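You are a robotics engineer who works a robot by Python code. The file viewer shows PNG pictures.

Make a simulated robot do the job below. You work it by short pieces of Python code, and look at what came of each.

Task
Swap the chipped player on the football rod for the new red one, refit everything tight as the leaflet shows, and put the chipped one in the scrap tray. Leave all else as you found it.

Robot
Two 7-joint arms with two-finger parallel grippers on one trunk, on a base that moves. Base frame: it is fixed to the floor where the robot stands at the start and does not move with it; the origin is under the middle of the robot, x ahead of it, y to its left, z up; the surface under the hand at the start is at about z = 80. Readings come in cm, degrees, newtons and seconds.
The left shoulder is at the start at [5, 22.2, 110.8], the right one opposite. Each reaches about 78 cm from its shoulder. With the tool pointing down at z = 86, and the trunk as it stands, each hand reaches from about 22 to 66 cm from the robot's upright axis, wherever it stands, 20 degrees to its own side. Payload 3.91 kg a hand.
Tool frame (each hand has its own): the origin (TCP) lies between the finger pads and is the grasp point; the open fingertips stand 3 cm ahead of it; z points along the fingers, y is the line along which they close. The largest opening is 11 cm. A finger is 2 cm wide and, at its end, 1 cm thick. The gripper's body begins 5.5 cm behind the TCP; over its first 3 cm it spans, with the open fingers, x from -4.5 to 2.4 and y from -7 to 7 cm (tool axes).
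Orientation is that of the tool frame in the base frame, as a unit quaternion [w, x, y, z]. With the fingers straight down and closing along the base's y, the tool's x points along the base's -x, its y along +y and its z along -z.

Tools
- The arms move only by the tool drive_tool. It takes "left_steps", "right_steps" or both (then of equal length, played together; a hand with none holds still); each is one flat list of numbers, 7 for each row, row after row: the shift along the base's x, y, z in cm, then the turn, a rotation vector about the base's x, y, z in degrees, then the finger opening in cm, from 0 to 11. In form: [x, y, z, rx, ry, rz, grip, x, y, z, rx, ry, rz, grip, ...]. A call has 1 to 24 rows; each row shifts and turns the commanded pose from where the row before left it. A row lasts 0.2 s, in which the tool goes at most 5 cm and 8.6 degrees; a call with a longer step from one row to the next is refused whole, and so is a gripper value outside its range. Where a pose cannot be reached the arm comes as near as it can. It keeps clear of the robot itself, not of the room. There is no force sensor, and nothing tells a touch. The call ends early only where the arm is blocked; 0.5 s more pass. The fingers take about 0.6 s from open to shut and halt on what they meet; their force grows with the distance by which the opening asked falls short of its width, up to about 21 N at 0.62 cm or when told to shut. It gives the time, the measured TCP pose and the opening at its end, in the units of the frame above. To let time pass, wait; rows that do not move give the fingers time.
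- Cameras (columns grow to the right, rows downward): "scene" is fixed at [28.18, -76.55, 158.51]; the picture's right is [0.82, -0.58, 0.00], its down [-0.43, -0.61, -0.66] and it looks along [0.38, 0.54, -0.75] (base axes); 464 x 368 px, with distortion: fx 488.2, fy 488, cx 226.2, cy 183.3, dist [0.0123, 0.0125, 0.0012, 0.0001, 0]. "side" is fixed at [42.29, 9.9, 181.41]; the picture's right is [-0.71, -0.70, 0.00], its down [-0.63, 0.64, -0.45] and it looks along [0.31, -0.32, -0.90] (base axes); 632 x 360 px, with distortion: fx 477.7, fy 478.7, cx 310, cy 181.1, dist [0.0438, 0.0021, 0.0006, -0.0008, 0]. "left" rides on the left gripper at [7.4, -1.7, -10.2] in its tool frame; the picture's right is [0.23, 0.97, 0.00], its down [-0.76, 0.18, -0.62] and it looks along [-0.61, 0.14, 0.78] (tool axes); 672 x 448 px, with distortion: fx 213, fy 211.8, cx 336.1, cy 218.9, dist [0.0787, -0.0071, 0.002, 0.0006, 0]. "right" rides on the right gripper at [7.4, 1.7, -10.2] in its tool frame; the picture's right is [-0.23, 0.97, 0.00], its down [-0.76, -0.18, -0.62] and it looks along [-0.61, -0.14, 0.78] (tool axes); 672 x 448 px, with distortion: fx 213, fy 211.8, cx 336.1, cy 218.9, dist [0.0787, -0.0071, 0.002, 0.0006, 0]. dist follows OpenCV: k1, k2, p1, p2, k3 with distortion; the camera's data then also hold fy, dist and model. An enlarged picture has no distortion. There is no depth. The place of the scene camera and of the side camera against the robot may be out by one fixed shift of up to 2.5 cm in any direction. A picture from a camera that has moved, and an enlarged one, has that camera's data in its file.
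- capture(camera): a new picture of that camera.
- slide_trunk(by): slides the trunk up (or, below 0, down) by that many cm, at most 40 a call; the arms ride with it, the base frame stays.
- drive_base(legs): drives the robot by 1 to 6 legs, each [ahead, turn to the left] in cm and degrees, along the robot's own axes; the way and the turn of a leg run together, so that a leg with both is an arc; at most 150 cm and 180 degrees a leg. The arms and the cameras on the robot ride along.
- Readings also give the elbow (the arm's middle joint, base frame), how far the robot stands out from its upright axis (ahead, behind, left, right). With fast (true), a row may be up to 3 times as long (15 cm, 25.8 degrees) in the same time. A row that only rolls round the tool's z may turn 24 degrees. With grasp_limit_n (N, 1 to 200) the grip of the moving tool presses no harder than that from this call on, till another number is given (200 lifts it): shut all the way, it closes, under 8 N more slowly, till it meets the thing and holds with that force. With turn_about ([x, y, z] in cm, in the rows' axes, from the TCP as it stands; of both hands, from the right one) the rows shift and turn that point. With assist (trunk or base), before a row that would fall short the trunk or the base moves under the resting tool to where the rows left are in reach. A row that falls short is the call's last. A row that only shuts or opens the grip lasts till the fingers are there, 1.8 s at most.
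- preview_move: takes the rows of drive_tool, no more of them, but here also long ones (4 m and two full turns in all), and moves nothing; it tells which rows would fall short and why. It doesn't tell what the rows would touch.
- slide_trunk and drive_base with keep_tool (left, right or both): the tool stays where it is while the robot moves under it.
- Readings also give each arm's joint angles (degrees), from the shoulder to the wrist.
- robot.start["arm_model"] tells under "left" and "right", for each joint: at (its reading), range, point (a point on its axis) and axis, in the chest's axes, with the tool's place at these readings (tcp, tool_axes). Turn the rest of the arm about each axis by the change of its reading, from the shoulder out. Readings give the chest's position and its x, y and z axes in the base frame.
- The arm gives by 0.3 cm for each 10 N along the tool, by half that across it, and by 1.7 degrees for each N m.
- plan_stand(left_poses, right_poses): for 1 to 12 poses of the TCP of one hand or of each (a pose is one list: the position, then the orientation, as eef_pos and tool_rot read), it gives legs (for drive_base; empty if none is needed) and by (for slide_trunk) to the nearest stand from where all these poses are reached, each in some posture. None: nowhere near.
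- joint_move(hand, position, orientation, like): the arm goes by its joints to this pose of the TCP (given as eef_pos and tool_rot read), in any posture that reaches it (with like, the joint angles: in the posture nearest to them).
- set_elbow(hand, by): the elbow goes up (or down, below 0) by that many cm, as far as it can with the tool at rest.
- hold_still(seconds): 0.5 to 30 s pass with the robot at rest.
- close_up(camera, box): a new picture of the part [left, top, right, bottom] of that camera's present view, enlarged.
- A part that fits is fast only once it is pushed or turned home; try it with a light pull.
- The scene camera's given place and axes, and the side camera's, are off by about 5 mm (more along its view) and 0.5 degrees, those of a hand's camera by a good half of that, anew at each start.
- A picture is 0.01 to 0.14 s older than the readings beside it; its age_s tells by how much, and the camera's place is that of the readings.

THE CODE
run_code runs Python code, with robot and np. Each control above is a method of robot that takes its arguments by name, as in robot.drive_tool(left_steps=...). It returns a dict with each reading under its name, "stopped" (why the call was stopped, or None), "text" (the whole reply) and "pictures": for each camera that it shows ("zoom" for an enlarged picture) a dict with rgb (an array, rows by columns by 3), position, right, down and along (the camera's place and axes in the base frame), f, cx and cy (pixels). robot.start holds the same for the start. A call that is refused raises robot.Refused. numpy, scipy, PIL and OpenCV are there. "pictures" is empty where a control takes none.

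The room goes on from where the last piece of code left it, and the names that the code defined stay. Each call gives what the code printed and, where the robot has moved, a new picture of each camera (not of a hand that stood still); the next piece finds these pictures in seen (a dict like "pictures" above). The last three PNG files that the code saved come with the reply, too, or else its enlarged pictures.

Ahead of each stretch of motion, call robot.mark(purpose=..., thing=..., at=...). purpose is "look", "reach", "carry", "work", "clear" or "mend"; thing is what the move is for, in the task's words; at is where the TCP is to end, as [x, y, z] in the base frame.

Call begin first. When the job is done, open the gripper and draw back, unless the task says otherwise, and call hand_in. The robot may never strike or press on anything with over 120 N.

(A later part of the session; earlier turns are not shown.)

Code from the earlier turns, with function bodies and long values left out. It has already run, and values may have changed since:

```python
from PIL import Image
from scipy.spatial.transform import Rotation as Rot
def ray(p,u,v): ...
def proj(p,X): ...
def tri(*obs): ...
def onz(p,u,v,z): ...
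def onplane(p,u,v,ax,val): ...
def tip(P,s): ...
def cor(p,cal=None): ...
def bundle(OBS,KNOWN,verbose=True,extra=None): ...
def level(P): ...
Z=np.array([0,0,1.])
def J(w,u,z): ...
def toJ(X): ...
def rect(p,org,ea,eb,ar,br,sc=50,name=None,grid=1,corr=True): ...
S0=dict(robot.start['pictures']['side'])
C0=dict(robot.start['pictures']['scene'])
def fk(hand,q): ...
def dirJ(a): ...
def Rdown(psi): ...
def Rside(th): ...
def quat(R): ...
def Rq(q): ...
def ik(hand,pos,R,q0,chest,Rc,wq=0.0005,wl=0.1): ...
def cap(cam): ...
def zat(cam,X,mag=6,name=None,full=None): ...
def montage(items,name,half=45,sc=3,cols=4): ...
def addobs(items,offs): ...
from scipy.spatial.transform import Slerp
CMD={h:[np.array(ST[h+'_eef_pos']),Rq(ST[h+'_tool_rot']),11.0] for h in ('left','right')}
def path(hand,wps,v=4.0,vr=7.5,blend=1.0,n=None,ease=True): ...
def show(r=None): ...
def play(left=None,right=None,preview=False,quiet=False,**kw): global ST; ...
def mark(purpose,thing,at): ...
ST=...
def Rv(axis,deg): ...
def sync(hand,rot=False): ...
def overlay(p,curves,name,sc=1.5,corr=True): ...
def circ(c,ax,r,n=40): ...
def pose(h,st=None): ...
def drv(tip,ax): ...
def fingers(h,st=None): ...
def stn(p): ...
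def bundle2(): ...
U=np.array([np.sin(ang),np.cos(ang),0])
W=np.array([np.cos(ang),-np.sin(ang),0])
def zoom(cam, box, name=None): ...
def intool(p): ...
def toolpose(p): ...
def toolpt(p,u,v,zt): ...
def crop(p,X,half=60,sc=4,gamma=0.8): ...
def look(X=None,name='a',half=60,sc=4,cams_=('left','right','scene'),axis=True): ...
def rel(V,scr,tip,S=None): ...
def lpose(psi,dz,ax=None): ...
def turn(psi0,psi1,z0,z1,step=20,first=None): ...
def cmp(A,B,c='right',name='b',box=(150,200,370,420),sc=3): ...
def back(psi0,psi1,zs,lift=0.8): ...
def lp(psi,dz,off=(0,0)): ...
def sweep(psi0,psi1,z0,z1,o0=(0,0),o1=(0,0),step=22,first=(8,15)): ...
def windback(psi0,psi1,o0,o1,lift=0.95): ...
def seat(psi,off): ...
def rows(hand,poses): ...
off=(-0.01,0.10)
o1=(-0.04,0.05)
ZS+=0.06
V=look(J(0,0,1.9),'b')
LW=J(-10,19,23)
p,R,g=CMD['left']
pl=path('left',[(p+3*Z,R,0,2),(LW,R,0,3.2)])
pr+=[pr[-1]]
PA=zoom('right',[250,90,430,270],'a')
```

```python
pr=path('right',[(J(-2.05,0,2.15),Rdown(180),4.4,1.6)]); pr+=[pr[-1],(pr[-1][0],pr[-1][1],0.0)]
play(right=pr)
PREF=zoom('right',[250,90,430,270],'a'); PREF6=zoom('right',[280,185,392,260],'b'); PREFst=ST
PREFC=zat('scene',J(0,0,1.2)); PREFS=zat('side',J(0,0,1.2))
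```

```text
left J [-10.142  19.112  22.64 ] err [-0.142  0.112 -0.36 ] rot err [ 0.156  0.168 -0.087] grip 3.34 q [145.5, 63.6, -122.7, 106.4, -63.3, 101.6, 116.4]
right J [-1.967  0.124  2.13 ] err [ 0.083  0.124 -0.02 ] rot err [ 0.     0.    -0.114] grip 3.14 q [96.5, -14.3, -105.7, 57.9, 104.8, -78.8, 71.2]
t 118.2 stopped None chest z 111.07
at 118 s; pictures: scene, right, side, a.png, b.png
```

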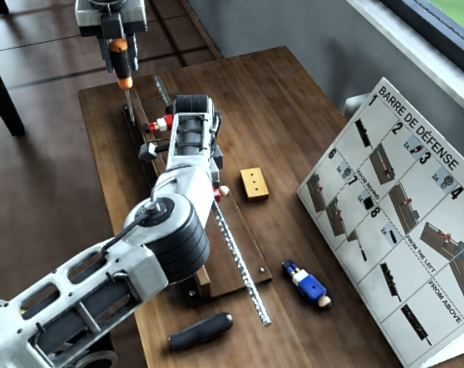

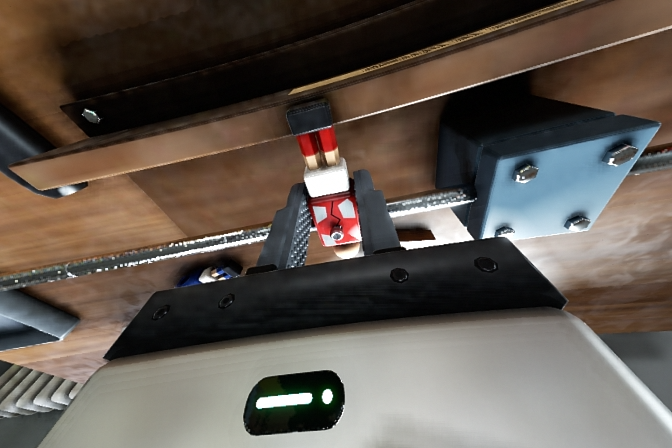

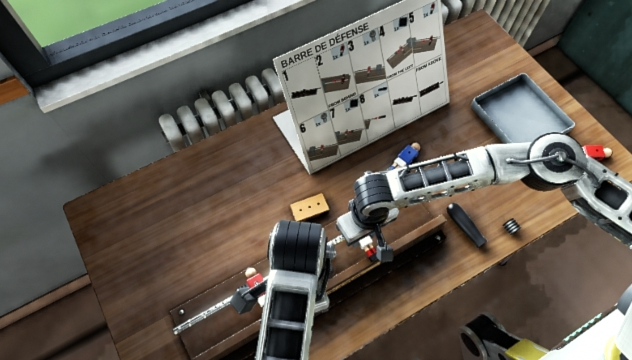

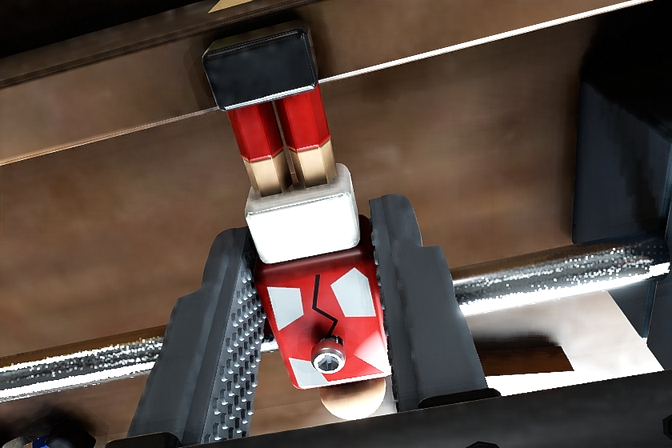

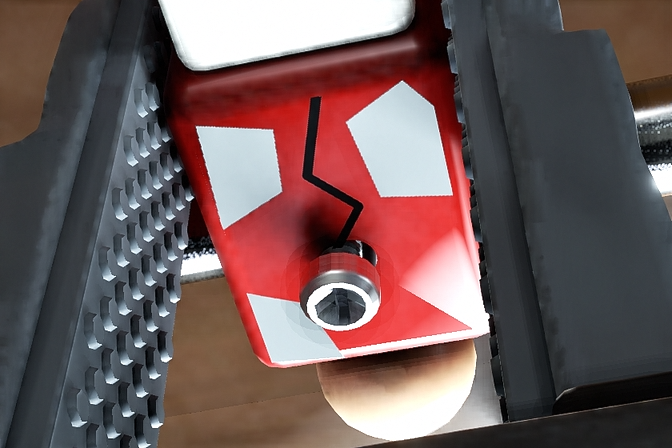

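```python
PREFw=zoom('right',[430,95,660,250])
mark('work','chipped player',J(-2.05,-31.5,2.15))
p,R,g=CMD['right']
play(right=[(p-0.1*U,R,0),(p-0.2*U,R,0),(p-0.3*U,R,0)])
a6=zoom('right',[280,185,392,260]); aw=zoom('right',[430,95,660,250]); aC=zat('scene',J(0,0,1.2))
def side2(A,B,name,box=None,sc=1):
    ims=[Image.fromarray(x['rgb']) for x in (A,B)]
    if box: ims=[i.crop(box) for i in ims]
    Image.fromarray(np.hstack([np.array(i.resize((int(i.size[0]*sc),int(i.size[1]*sc)),Image.BICUBIC)) for i in ims])).save(name+'.png')
side2(PREF6,a6,'a'); side2(PREFw,aw,'b'); side2(PREFC,aC,'c',(200,110,400,280),3)
```

```text
left J [-10.139  19.102  22.64 ] err [-0.139  0.102 -0.36 ] rot err [ 0.156  0.168 -0.087] grip 3.34 q [145.5, 63.6, -122.7, 106.4, -63.3, 101.6, 116.4]
right J [-2.044 -0.166  2.17 ] err [0.006 0.134 0.02 ] rot err [ 0.114  0.015 -0.001] grip 3.14 q [96.6, -13.5, -105.7, 58.9, 104.7, -78.7, 71.4]
t 119.0 stopped None chest z 111.07
at 119 s; pictures: scene, right, side, a.png, b.png, c.png
```

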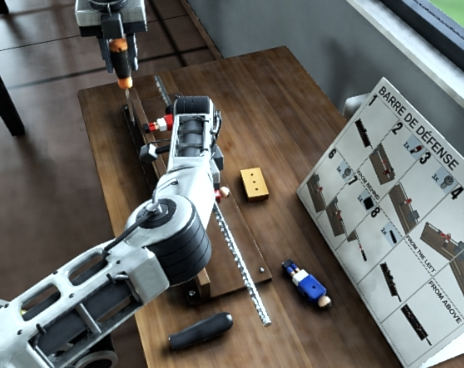

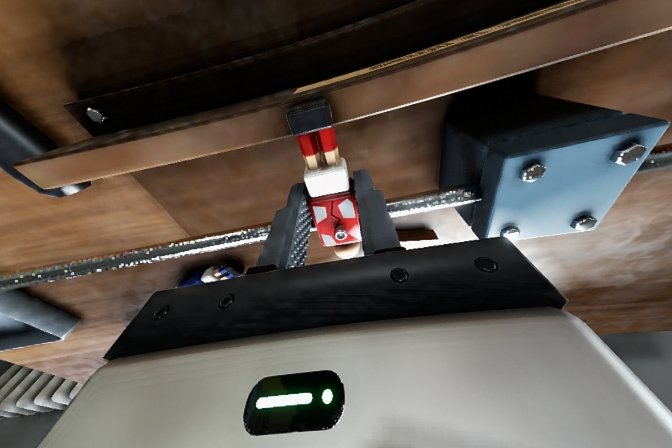

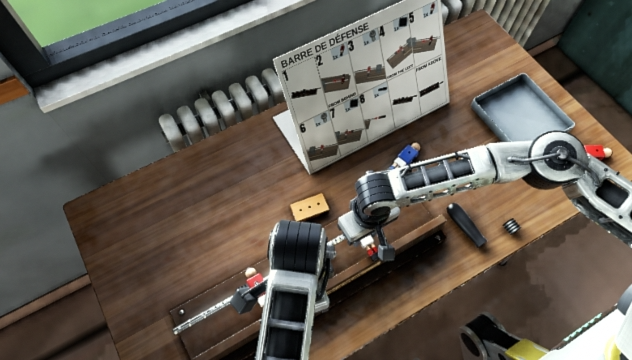

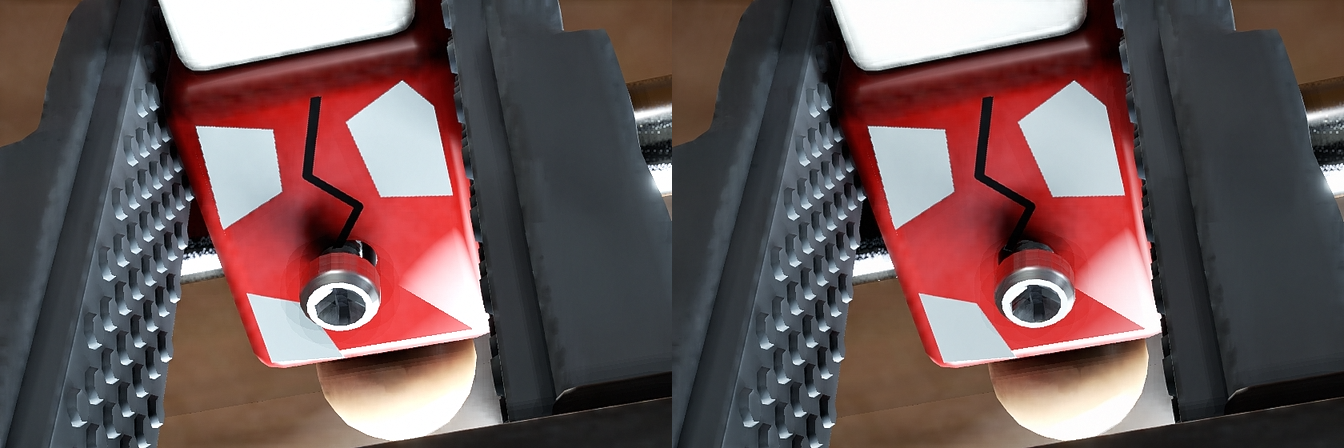

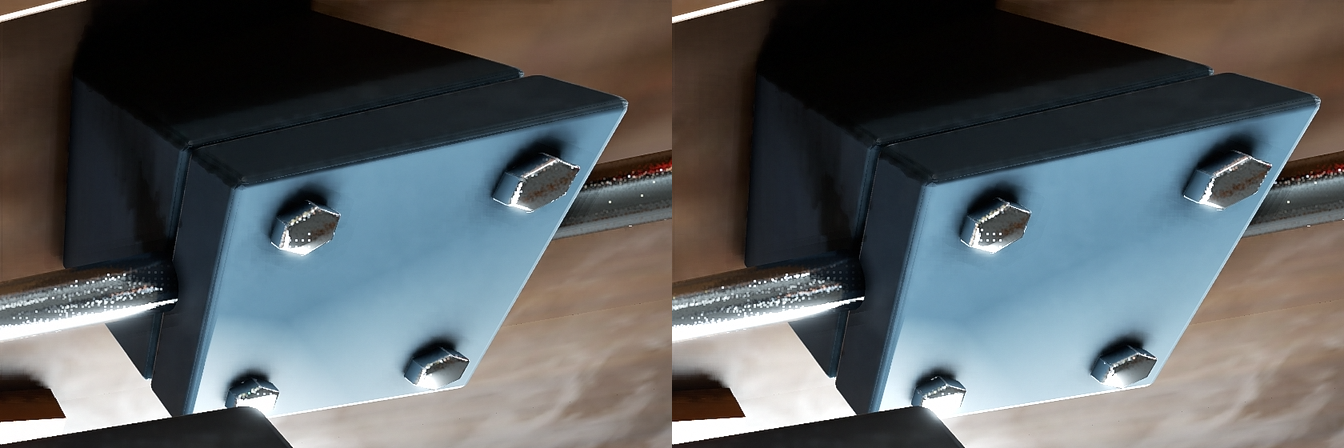

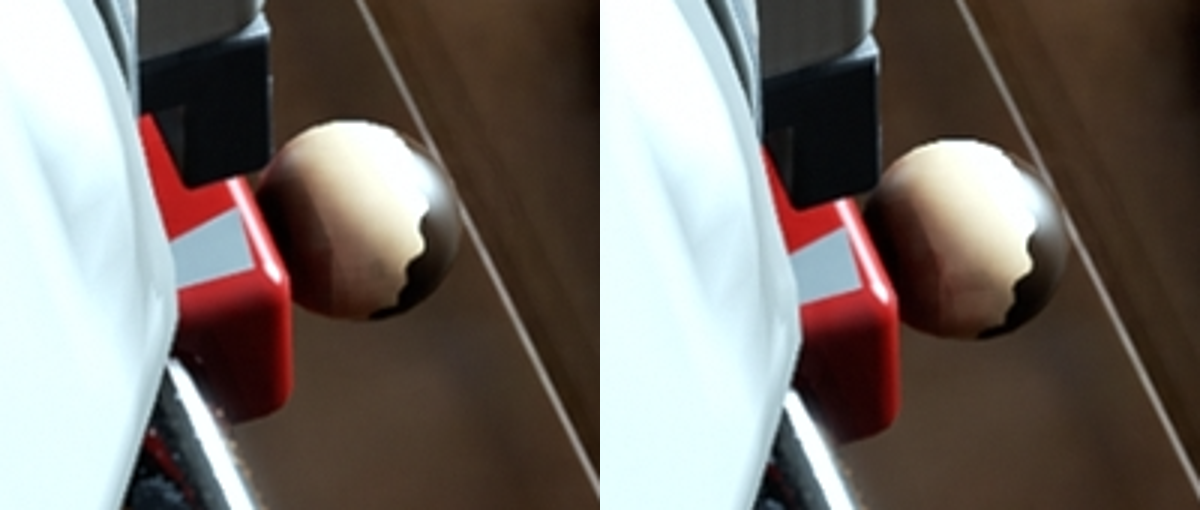

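```python
mark('mend','chipped player',J(-2.05,0,2.15))
play(right=[(p-0.15*U,R,0),(p,R,0),(p,R,0),(p,R,3.5),(p,R,4.6)])
a6=zoom('right',[280,185,392,260]); side2(PREF6,a6,'a')
YC=zoom('scene',[222,155,290,210],'b'); YS=zoom('side',[275,180,345,235],'c')
```

```text
left J [-10.142  19.112  22.64 ] err [-0.142  0.112 -0.36 ] rot err [ 0.156  0.168 -0.087] grip 3.34 q [145.5, 63.6, -122.7, 106.4, -63.3, 101.6, 116.4]
right J [-1.985  0.15   2.17 ] err [0.065 0.15  0.02 ] rot err [ 0.     0.    -0.114] grip 4.59 q [96.4, -14.2, -105.6, 57.8, 104.7, -79.0, 71.1]
t 120.3 stopped None chest z 111.07
at 120 s; pictures: scene, right, side, a.png, b.png, c.png
```

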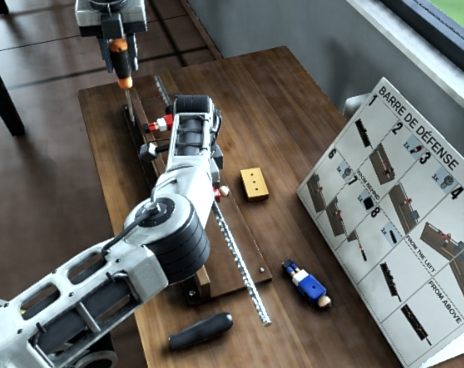

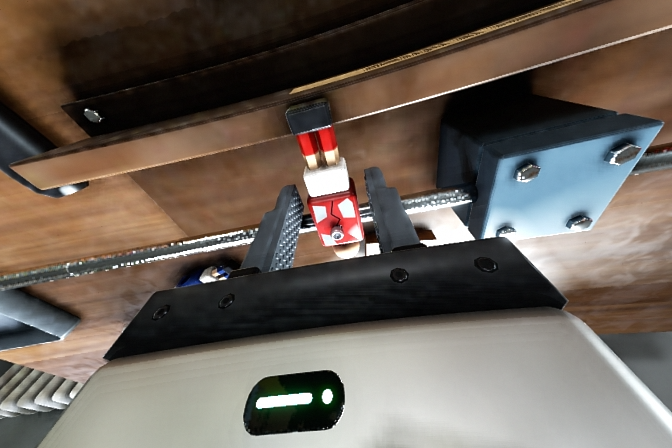

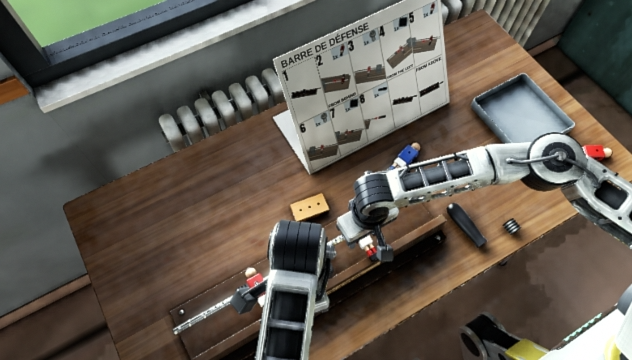

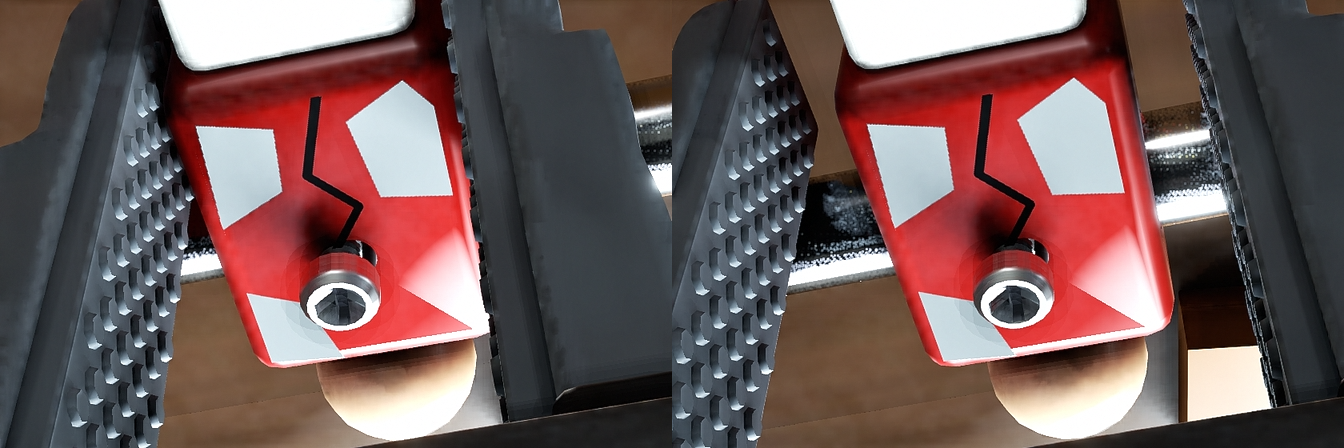

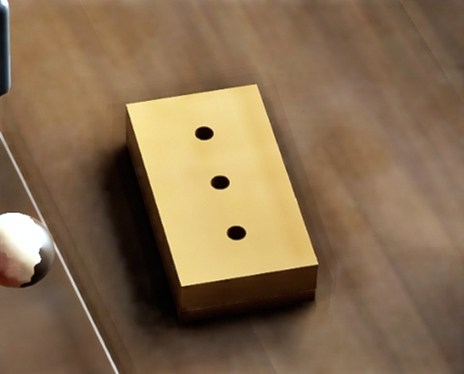

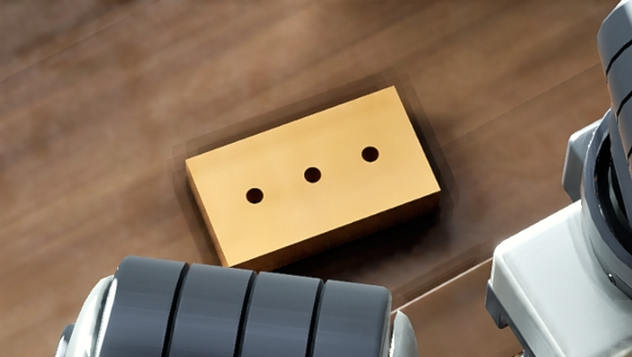

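```python
YH=[]
for a,b in (((236,233),(370,154)),((220,182.5),(312.5,175)),((204.5,133.5),(255,195.5))):
    X,e=tri((cor(YC),)+a,(cor(YS),)+b); YH.append(X); print(toJ(X),e)
print('hole dia',18*np.linalg.norm(YH[0]-cor(YS)['position'])/YS['f'])
ch=np.array(ST['chest position']);Rc=np.array(ST['chest axes']).T
def Rlean(th,tilt):
    d=dirJ(th); t=np.radians(tilt); z=np.sin(t)*d-np.cos(t)*Z; x=np.cos(t)*d+np.sin(t)*Z; return np.stack([x,np.cross(z,x),z],1)
def Rlean2(th,tilt): return Rlean(th,tilt)@np.diag([-1,-1,1.])
q0=np.array(ST['right_joint angles'])
for f,nm in ((Rlean,'cam ahead'),(Rlean2,'cam behind')):
  for th,tilt in ((0,0),(0,30),(0,40),(35,20),(35,30),(35,40),(0,45)):
    R=f(th,tilt); o=[]
    for X in (J(0,0,1.7),YH[0]+0.2*Z):
        q,e=ik('right',X-2.6*R[:,2],R,q0+np.array([0,0,0,0,0,0,100 if f is Rlean else 0]),ch,Rc); o.append((q.round(0).tolist(),round(e,1)))
    print(nm,th,tilt,o)
```

```text
[11.383  2.945 -5.648] [0.0, 0.0]
[11.715  5.122 -5.653] [0.01, 0.01]
[12.048  7.28  -5.641] [0.01, 0.01]
hole dia 0.6417998108908819
cam ahead 0 0 [([87.0, -23.0, -147.0, 2.0, 161.0, -88.0, 172.0], np.float64(22.2)), ([80.0, -23.0, -147.0, 2.0, 161.0, -70.0, 172.0], np.float64(19.9))]
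cam ahead 0 30 [([116.0, 4.0, -147.0, 97.0, 164.0, 8.0, 172.0], np.float64(24.0)), ([75.0, -23.0, -147.0, 2.0, 161.0, -42.0, 172.0], np.float64(19.1))]
cam ahead 0 40 [([84.0, -23.0, -147.0, 7.0, 163.0, -49.0, 172.0], np.float64(27.4)), ([72.0, -23.0, -147.0, 3.0, 161.0, -30.0, 172.0], np.float64(19.4))]
cam ahead 35 20 [([123.0, -14.0, -147.0, 77.0, 164.0, -30.0, 172.0], np.float64(9.5)), ([91.0, -23.0, -147.0, 25.0, 154.0, -49.0, 172.0], np.float64(5.9))]
cam ahead 35 30 [([126.0, -11.0, -147.0, 89.0, 164.0, -11.0, 172.0], np.float64(9.1)), ([90.0, -23.0, -147.0, 27.0, 154.0, -39.0, 172.0], np.float64(5.8))]
cam ahead 35 40 [([126.0, -9.0, -147.0, 97.0, 164.0, 6.0, 172.0], np.float64(8.7)), ([97.0, -17.0, -147.0, 48.0, 157.0, -17.0, 172.0], np.float64(6.5))]
cam ahead 0 45 [([86.0, -23.0, -147.0, 17.0, 164.0, -34.0, 172.0], np.float64(28.0)), ([71.0, -23.0, -147.0, 5.0, 161.0, -21.0, 172.0], np.float64(19.5))]
cam behind 0 0 [([93.0, -15.0, -96.0, 51.0, 96.0, -87.0, 67.0], np.float64(0.0)), ([82.0, -23.0, -90.0, 23.0, 84.0, -78.0, 47.0], np.float64(6.4))]
cam behind 0 30 [([93.0, -9.0, -99.0, 81.0, 65.0, -82.0, 96.0], np.float64(0.0)), ([76.0, -23.0, -90.0, 36.0, 50.0, -69.0, 68.0], np.float64(0.8))]
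cam behind 0 40 [([91.0, -10.0, -101.0, 87.0, 52.0, -86.0, 103.0], np.float64(0.0)), ([74.0, -22.0, -94.0, 42.0, 39.0, -68.0, 78.0], np.float64(0.0))]
cam behind 35 20 [([92.0, -1.0, -96.0, 81.0, 78.0, -72.0, 51.0], np.float64(0.0)), ([79.0, -23.0, -90.0, 24.0, 77.0, -63.0, 15.0], np.float64(0.4))]
cam behind 35 30 [([90.0, 3.0, -96.0, 91.0, 64.0, -68.0, 61.0], np.float64(0.0)), ([78.0, -12.0, -93.0, 46.0, 67.0, -55.0, 31.0], np.float64(0.0))]
cam behind 35 40 [([86.0, 7.0, -96.0, 99.0, 48.0, -66.0, 69.0], np.float64(0.0)), ([76.0, -5.0, -94.0, 59.0, 52.0, -49.0, 45.0], np.float64(0.0))]
cam behind 0 45 [([90.0, -10.0, -102.0, 89.0, 46.0, -89.0, 106.0], np.float64(0.0)), ([72.0, -21.0, -94.0, 46.0, 31.0, -69.0, 82.0], np.float64(0.0))]
at 120 s; pictures: none, as the robot has not moved
```

```python
def boxpts(x,y,z,n=7): 
    g=np.stack(np.meshgrid(np.linspace(*x,n),np.linspace(*y,2*n+1),np.linspace(*z,n)),-1).reshape(-1,3); return g
BODY=np.vstack([boxpts((-4.5,2.4),(-6.5,6.5),(-12,-5.5)),boxpts((5.5,10),(-1,4.5),(-13,-8),4),boxpts((-3.5,3.5),(-3.5,3.5),(-22,-12),4)])
OB=[((-7.6,4.15),(-1.6,1.6),(-1.3,1.3)),((-.7,.7),(-29,43),(-.7,.7)),((-3.2,3.2),(8.8,15.2),(-6,3)),((-7.7,-6),(-18,41),(-6,-.7)),((-10.5,6),(-18,42),(-8,-5.5)),((-20,40),(-70,55),(-12,-7.5)),((19.5,40),(-42,1),(-8,25))]
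def clear(p,R):
    X=toJ(p+BODY@R.T); d=1e9
    for b in OB:
        b=np.array(b); d=min(d,np.linalg.norm(np.maximum(0,np.maximum(b[:,0]-X,X-b[:,1])),axis=1).min())
    return d
def tcp_for(X,R,t):  # lowest pad corner 0.05 over the point X
    t=np.radians(t); return X+0.05*Z-R@np.array([-1.0 if t>0.05 else 0,0,3.0])
for th in (20,40,60,75,90):
    for tilt in (20,28,35,42):
        R=Rlean(th,tilt); p_=tcp_for(YH[0],R,tilt); best=None
        for j in ([80,-15,-95,45,70,-60,165],[80,-15,-95,45,70,-60,-150]):
            q,e=ik('right',p_,R,np.array(j,float),ch,Rc)
            if best is None or e<best[1]-0.01: best=(q,e)
        print(th,tilt,'clear',round(clear(p_,R),1),best[0].round(0),round(best[1],1))
```

```text
20 20 clear 0.4 [  80.  -23.  -90.   27.   71.  -65. -145.] 1.5
20 28 clear 0.0 [  79.  -20.  -91.   35.   63.  -61. -137.] 0.0
20 35 clear 0.0 [  77.  -14.  -92.   48.   52.  -59. -126.] 0.0
20 42 clear 0.0 [  74.  -10.  -92.   57.   40.  -58. -117.] 0.0
40 20 clear 0.2 [  80.  -23.  -90.   23.   80.  -63. -172.] 0.9
40 28 clear 0.0 [  80.  -15.  -93.   38.   75.  -55. -161.] 0.0
40 35 clear 0.0 [  80.   -9.  -97.   51.   68.  -48. -150.] 0.0
40 42 clear 0.0 [  79.   -4.  -99.   60.   58.  -42. -139.] 0.0
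60 20 clear 0.0 [ 81. -23. -90.  19.  90. -63. 162.] 1.2
60 28 clear 0.0 [ 76. -16. -78.  31.  76. -59. 166.] 0.0
60 35 clear 0.0 [ 64. -12. -57.  45.  53. -61. 166.] 0.0
60 42 clear 0.0 [ 57.  -9. -51.  53.  48. -58. 165.] 0.0
75 20 clear 0.0 [ 81. -23. -90.  16.  96. -65. 142.] 2.0
75 28 clear 0.0 [ 79. -23. -88.  12. 102. -60. 135.] 0.2
75 35 clear 0.0 [ 75. -12. -80.  31.  92. -55. 142.] 0.0
75 42 clear 0.0 [ 72.  -6. -78.  40.  92. -49. 141.] 0.0
90 20 clear 1.0 [ 81. -23. -90.  14. 101. -68. 125.] 3.0
90 28 clear 0.9 [ 80. -23. -89.   9. 108. -65. 117.] 1.9
90 35 clear 0.8 [ 77. -22. -66.   8.  92. -65. 111.] 1.1
90 42 clear 0.8 [ 75. -20. -66.   8. 100. -63. 106.] 0.5
at 120 s; pictures: none, as the robot has not moved
```

```python
b0=np.array(ST['robot x, y, heading']); print(b0,toJ([b0[0],b0[1],0]))
kn,e=tri((cor(C0),95,358),(cor(S0),480,335)); print('knee',toJ(kn),kn[2],e)
RP2=[('screw',J(0,0,4.4),Rdown(180)),('block',YH[0]+3.1*Z,Rdown(180)),('off',J(-2,-31.5,2.1),Rdown(180)),('parkP',J(-11,-44,-4.1),Rdown(180)),('new',J(-9.1,-60.2,-4.1),Rdown(61)),('over',J(-6,-11.6,15.6),Rside(55)),('driver',J(-1.3,-36,-4.2),Rdown(180)),('bump',J(-14.5,-32.5,-4.2),Rdown(180)),('bumpon',J(0,-3,2),Rdown(90)),('handle',J(-14,-24,-4.2),Rdown(180)),('handleon',J(0,-22,2),Rdown(90))]
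for s,al in ((0,25),(3,18),(5,14)):
    h=np.radians(b0[2]+al/2); c=np.array([b0[0]+s*np.cos(h),b0[1]+s*np.sin(h),110.9]); Rc2=Rv(Z,b0[2]+al); print('---',s,al)
    q=np.array(ST['right_joint angles'])
    for n,p_,R in RP2:
        q2,e=ik('right',p_,R,q,c,Rc2); print(n,q2.round(0),round(e,1))
        if n!='over': q=q2
    for ps in (169,):
        q2,e=ik('left',J(0,0,18.5),Rdown(ps),np.array([115,30,-98,86,-68,96,-136.]),c,Rc2); print('left',q2.round(0),round(e,1))
```

```text
[ 13.03 -23.24 -13.7 ] [-46.494 -13.432 -87.51 ]
knee [-29.773 -15.58  -18.896] 68.613731731989 [0.66, 0.66]
--- 0 25
screw [  99.   25. -102.   89.   98.  -82.   89.] 0.0
block [ 85.  10. -95.  45.  91. -82.  61.] 0.0
off [ 79.  88. -84. 126.  87. -86.  64.] 0.0
parkP [ 57. 119. -90. 135.  80. -59.  46.] 0.0
new [ 47. 125. -92. 107. 106. -48. 121.] 0.0
over [ 55.  82. -83. 144. 134.  36. 114.] 3.9
driver [ 53.  93. -72. 121.  81. -73.  56.] 0.0
bump [ 59.  97. -88. 144.  70. -71.  76.] 1.9
bumpon [  59.   23.  -52.   94.   61. -114.  172.] 0.0
handle [ 59.  74. -83. 144.  68. -84.  97.] 0.5
handleon [ 83.  68. -87. 118.  86. -88. 166.] 0.0
left [ 111.   -9.  -96.   52.  -68.   96. -156.] 0.0
--- 3 18
screw [  99.   16. -102.   88.   99.  -81.   90.] 0.0
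block [ 85.   2. -95.  44.  90. -82.  62.] 0.0
off [ 86.  80. -90. 127.  87. -87.  67.] 0.0
parkP [ 60. 112. -89. 137.  77. -64.  48.] 0.0
new [ 51. 121. -89. 110.  99. -53. 125.] 0.0
over [ 19.  65. -43. 144. 156.  27.  80.] 4.2
driver [ 61.  85. -78. 123.  79. -77.  58.] 0.0
bump [ 66.  88. -94. 144.  69. -75.  78.] 2.5
bumpon [  60.   14.  -55.   93.   59. -115.  172.] 0.2
handle [ 70.  64. -94. 144.  68. -84. 101.] 0.7
handleon [ 88.  59. -93. 119.  87. -87. 169.] 0.0
left [ 115.    6.  -99.   74.  -64.   92. -144.] 0.0
--- 5 14
screw [  99.   11. -101.   88.   99.  -81.   91.] 0.0
block [ 84.  -3. -95.  44.  90. -82.  63.] 0.0
off [ 88.  75. -93. 129.  87. -86.  69.] 0.0
parkP [ 61. 109. -89. 139.  75. -66.  49.] 0.0
new [ 53. 118. -87. 112.  95. -56. 127.] 0.0
over [ 24.  60. -50. 144. 159.  28.  74.] 4.5
driver [ 65.  81. -81. 124.  77. -79.  59.] 0.0
bump [ 70.  82. -97. 144.  69. -77.  79.] 3.0
bumpon [  60.   10.  -57.   93.   59. -115.  172.] 0.6
handle [ 69.  58. -94. 144.  67. -87. 102.] 0.9
handleon [ 89.  55. -94. 120.  87. -86. 171.] 0.0
left [ 117.   14. -100.   85.  -63.   90. -138.] 0.0
at 120 s; pictures: none, as the robot has not moved
```

```python
mark('reach','screw',J(0,0,4.4))
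play(right=path('right',[(J(-2.05,0,5.2),None,4.6,2),(J(0,0,6.6),None,2.6,2)]),quiet=True)
ST=robot.drive_base(legs=[[0,25]],keep_tool='right'); print(ST['robot x, y, heading'])
sync('left',True); show()
```

```text
[12.86, -24.0, 11.1]
left J [-27.161  31.599  22.62 ] err [0. 0. 0.] rot err [0. 0. 0.] grip 3.34 q [145.2, 63.3, -121.7, 105.6, -63.0, 102.4, 116.4]
right J [ 0.107 -0.043  6.6  ] err [ 0.107 -0.043  0.   ] rot err [ 0.015 -0.114  0.128] grip 2.65 q [106.9, 22.3, -109.2, 86.8, 106.4, -78.8, 86.3]
t 125.8 stopped None chest z 110.49
at 126 s; pictures: scene, right, left, side
```

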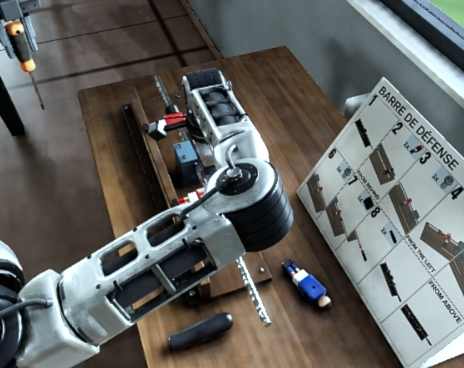

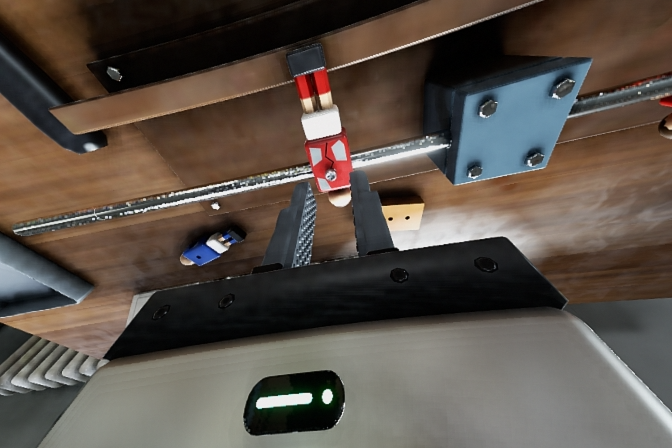

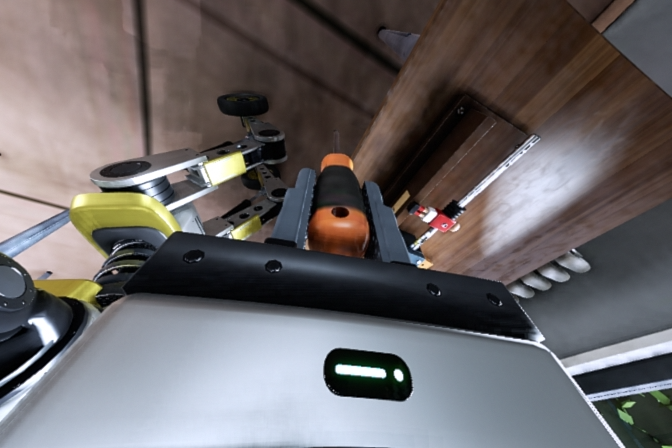

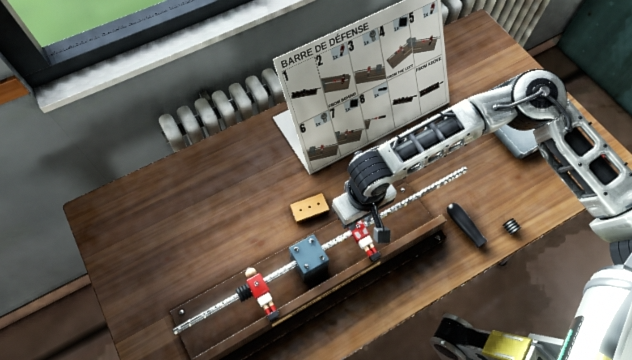

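```python
def inhand(p,X):
    tp,tR=toolpose(p); return tR.T@(X-tp)
def toolcurves(p,curves,name,sc=1.5):
    return overlay(intool(p),curves,name,sc)
def screwmodel(c,top):  # tool frame: centre x,y and z of the head's top
    return [circ(np.array([c[0],c[1],top+d]),[0,0,1],r) for d,r in ((0,.33),(.1,.47),(.38,.47))]+[circ(np.array([c[0],c[1],top+1.38]),[0,0,1],.25)]
G1=zoom('right',[275,135,387,210]); tp,tR=toolpose(G1); print(toJ(tp)); s=inhand(G1,J(0,0,1.9)); print(s)
toolcurves(G1,screwmodel(s,s[2]),'a')
GS=zat('side',J(0,0,2)); overlay(GS,[circ(J(0,0,1.9),Z,.33)]+fingers('right'),'b',sc=2);
```

```text
[0.003 0.177 6.594]
[ 0.017 -0.176  4.693]
at 126 s; pictures: a.png, b.png
```

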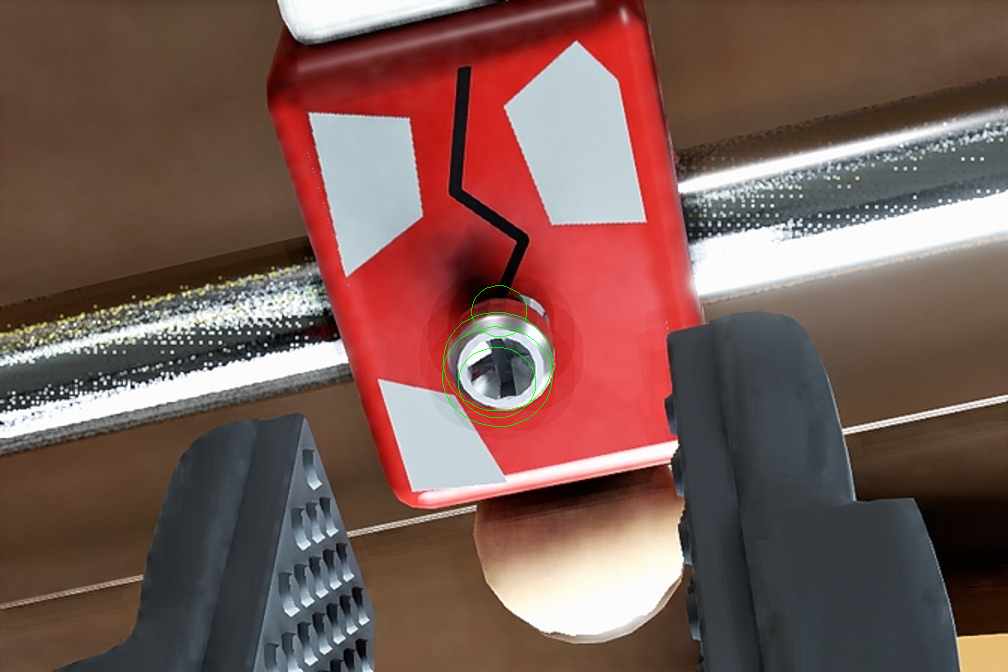

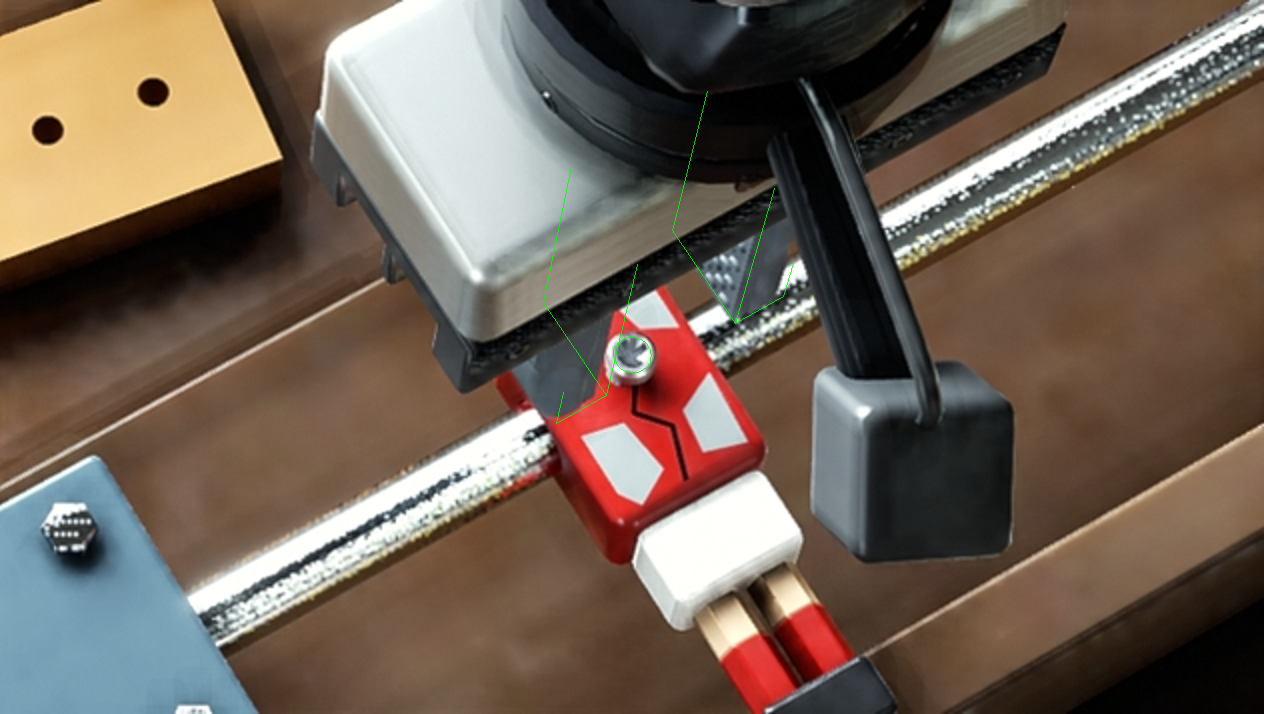

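```python
p,R,g=CMD['right']; SG=J(-0.1,-0.08,4.38)
play(right=[(J(-0.1,-0.08,5.7),R,2.3),(J(-0.1,-0.08,4.8),R,2.0),(SG,R,1.8),(SG,R,1.8)])
G1=zoom('right',[275,135,387,210]); tp,tR=toolpose(G1); print(toJ(tp))
toolcurves(G1,screwmodel((0,0),2.48),'a')
GS=zat('side',J(0,0,2)); overlay(crop(GS,J(0,0,1.7),80,5),[circ(J(0,0,1.9),Z,.33)]+fingers('right'),'b',sc=1);
```

```text
left J [-27.195  31.61   22.63 ] err [-0.034  0.012  0.01 ] rot err [0. 0. 0.] grip 3.34 q [145.2, 63.3, -121.7, 105.6, -63.0, 102.4, 116.4]
right J [0.072 0.01  4.45 ] err [0.172 0.09  0.07 ] rot err [-0.084 -0.242  0.128] grip 1.83 q [104.7, 22.3, -110.0, 87.2, 104.5, -76.8, 86.9]
t 127.2 stopped None chest z 110.49
[ 0.164 -0.017  4.492]
at 127 s; pictures: scene, right, side, a.png, b.png
```

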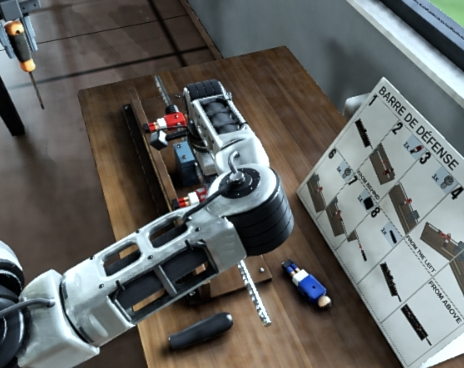

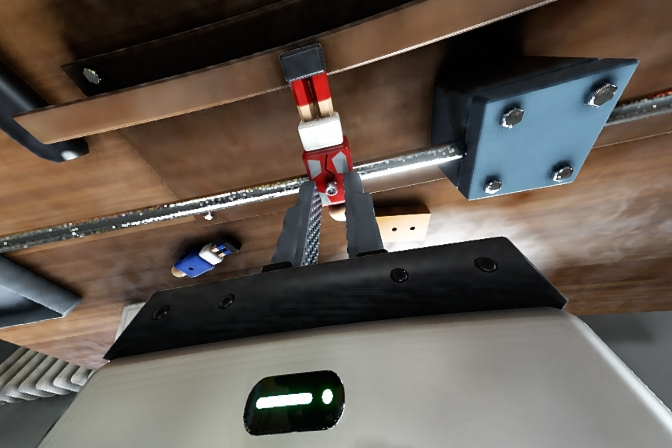

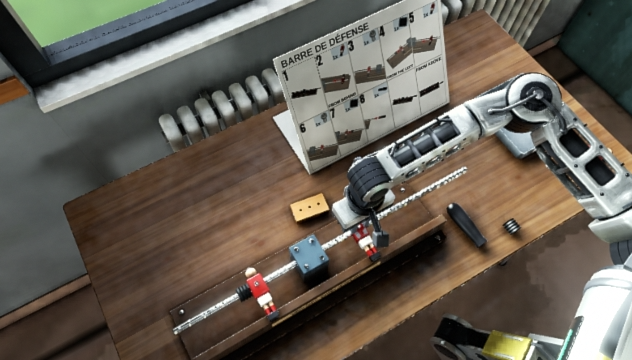

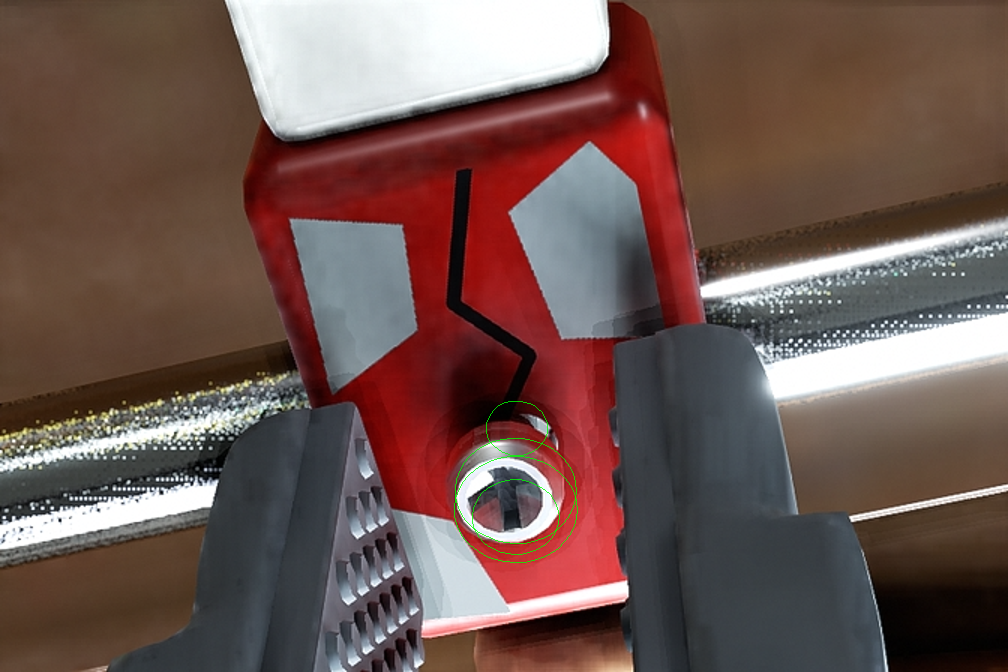

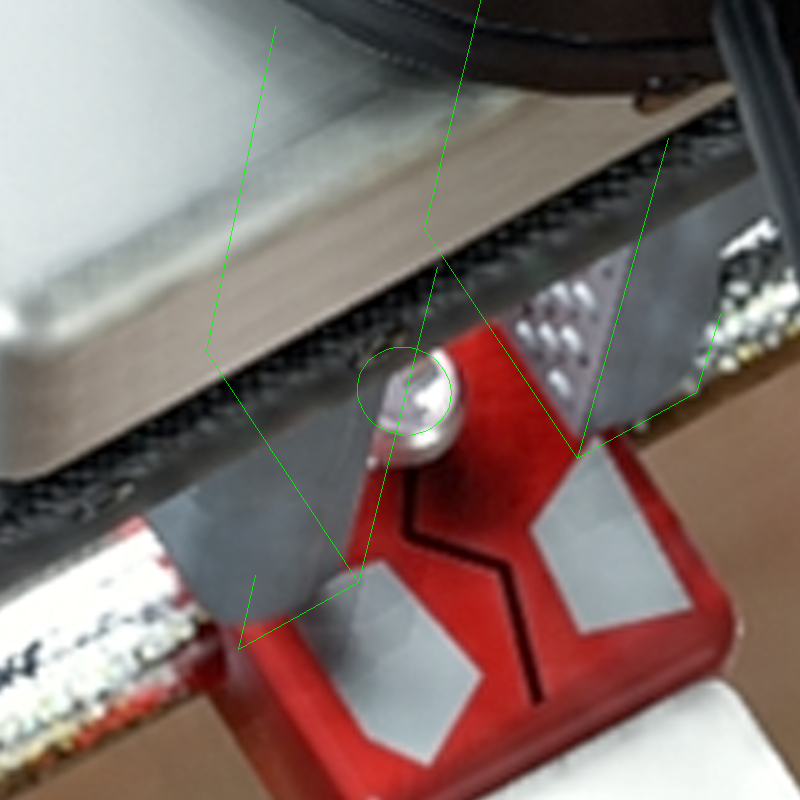

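```python
SG=J(-0.2,-0.1,4.27)
play(right=[(SG,R,1.5),(SG,R,1.3),(SG,R,0)])
G2=zoom('right',[275,135,387,210]); print(toJ(toolpose(G2)[0])); SGst=ST
mark('carry','screw',YH[0]+3.1*Z)
play(right=[(SG+0.15*Z,R,0),(SG+0.35*Z,R,0),(SG+0.5*Z,R,0)])
G3=zoom('right',[275,135,387,210]); side2(G2,G3,'a')
```

```text
left J [-27.195  31.61   22.63 ] err [-0.034  0.012  0.01 ] rot err [0. 0. 0.] grip 3.34 q [145.2, 63.3, -121.7, 105.6, -63.0, 102.4, 116.4]
right J [-0.063 -0.027  4.32 ] err [0.137 0.073 0.05 ] rot err [-0.084 -0.242  0.128] grip 0.84 q [104.7, 22.5, -110.1, 87.7, 104.3, -76.7, 87.2]
t 128.2 stopped None chest z 110.49
[-0.084  0.015  4.433]
left J [-27.195  31.61   22.63 ] err [-0.034  0.012  0.01 ] rot err [0. 0. 0.] grip 3.34 q [145.2, 63.3, -121.7, 105.6, -63.0, 102.4, 116.4]
right J [-0.212  0.068  4.8  ] err [-0.012  0.168  0.03 ] rot err [-0.084 -0.242  0.128] grip 0.84 q [105.0, 22.5, -109.8, 87.7, 104.6, -77.1, 87.2]
t 129.1 stopped None chest z 110.49
at 129 s; pictures: scene, right, side, a.png
```

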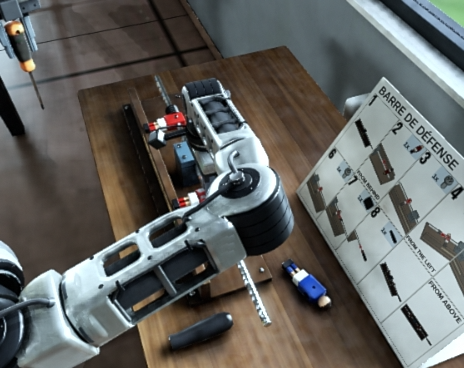

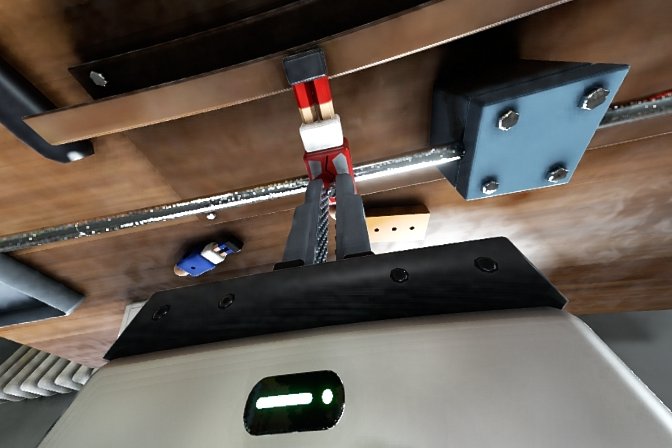

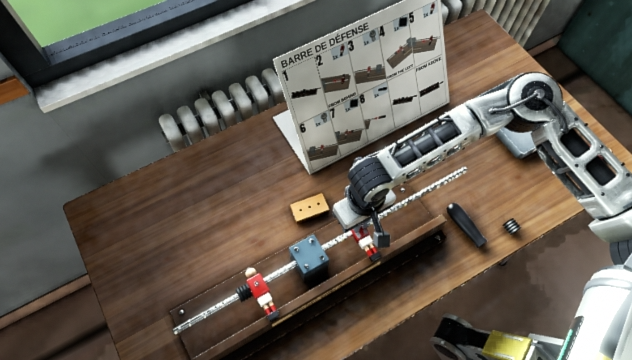

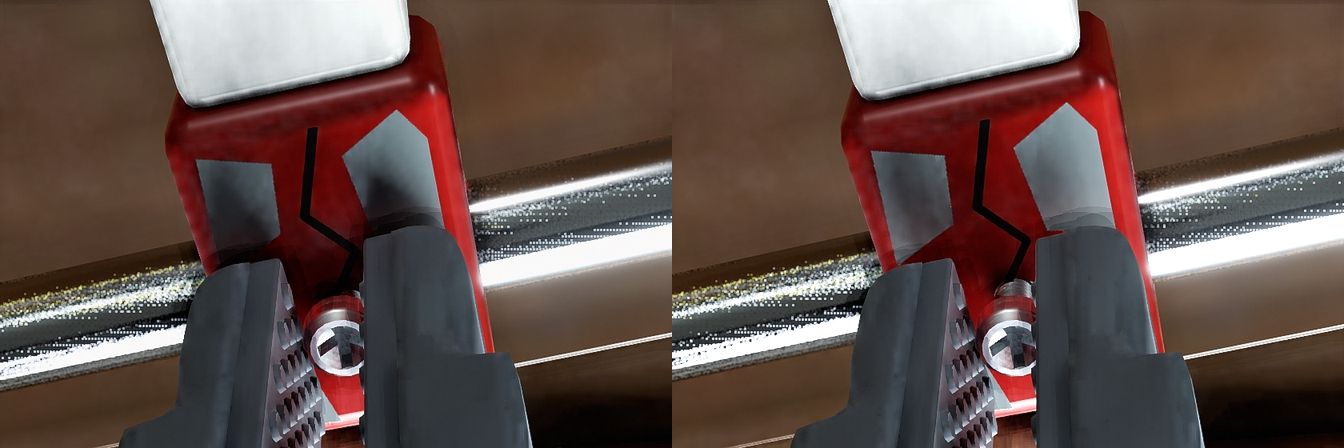

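```python
yh=toJ(YH[0])
pr=path('right',[(SG+2.6*Z,R,0,1.2),(J(yh[0]-0.6,yh[1]-0.2,5),R,0,3),(J(yh[0]-0.12,yh[1]-0.1,0.5),R,0,2.5),(J(yh[0]-0.12,yh[1]-0.1,-1.1),R,0,1.0)]); pr+=[pr[-1]]
play(right=pr,preview=True)
play(right=pr)
G4=zoom('right',[275,135,387,210]); print(toJ(toolpose(G4)[0]))
overlay(G4,[circ(y,Z,.32) for y in YH],'a')
GS=zat('side',YH[0]+0.8*Z); GC=zat('scene',YH[0]+0.8*Z); side2(crop(GS,YH[0]+0.8*Z,80,4),crop(GC,YH[0]+0.8*Z,80,4),'b')
```

```text
11 rows: every row is in reach
left J [-27.195  31.61   22.64 ] err [-0.034  0.012  0.02 ] rot err [0. 0. 0.] grip 3.34 q [145.4, 63.1, -121.5, 105.2, -62.8, 102.8, 116.3]
right J [11.356  2.911 -1.14 ] err [ 0.093  0.066 -0.04 ] rot err [-0.084 -0.242  0.128] grip 0.84 q [92.8, 8.3, -111.1, 44.6, 106.7, -77.7, 60.0]
t 131.6 stopped None chest z 110.22
[11.3    2.848 -1.087]
at 132 s; pictures: scene, right, side, a.png, b.png
```

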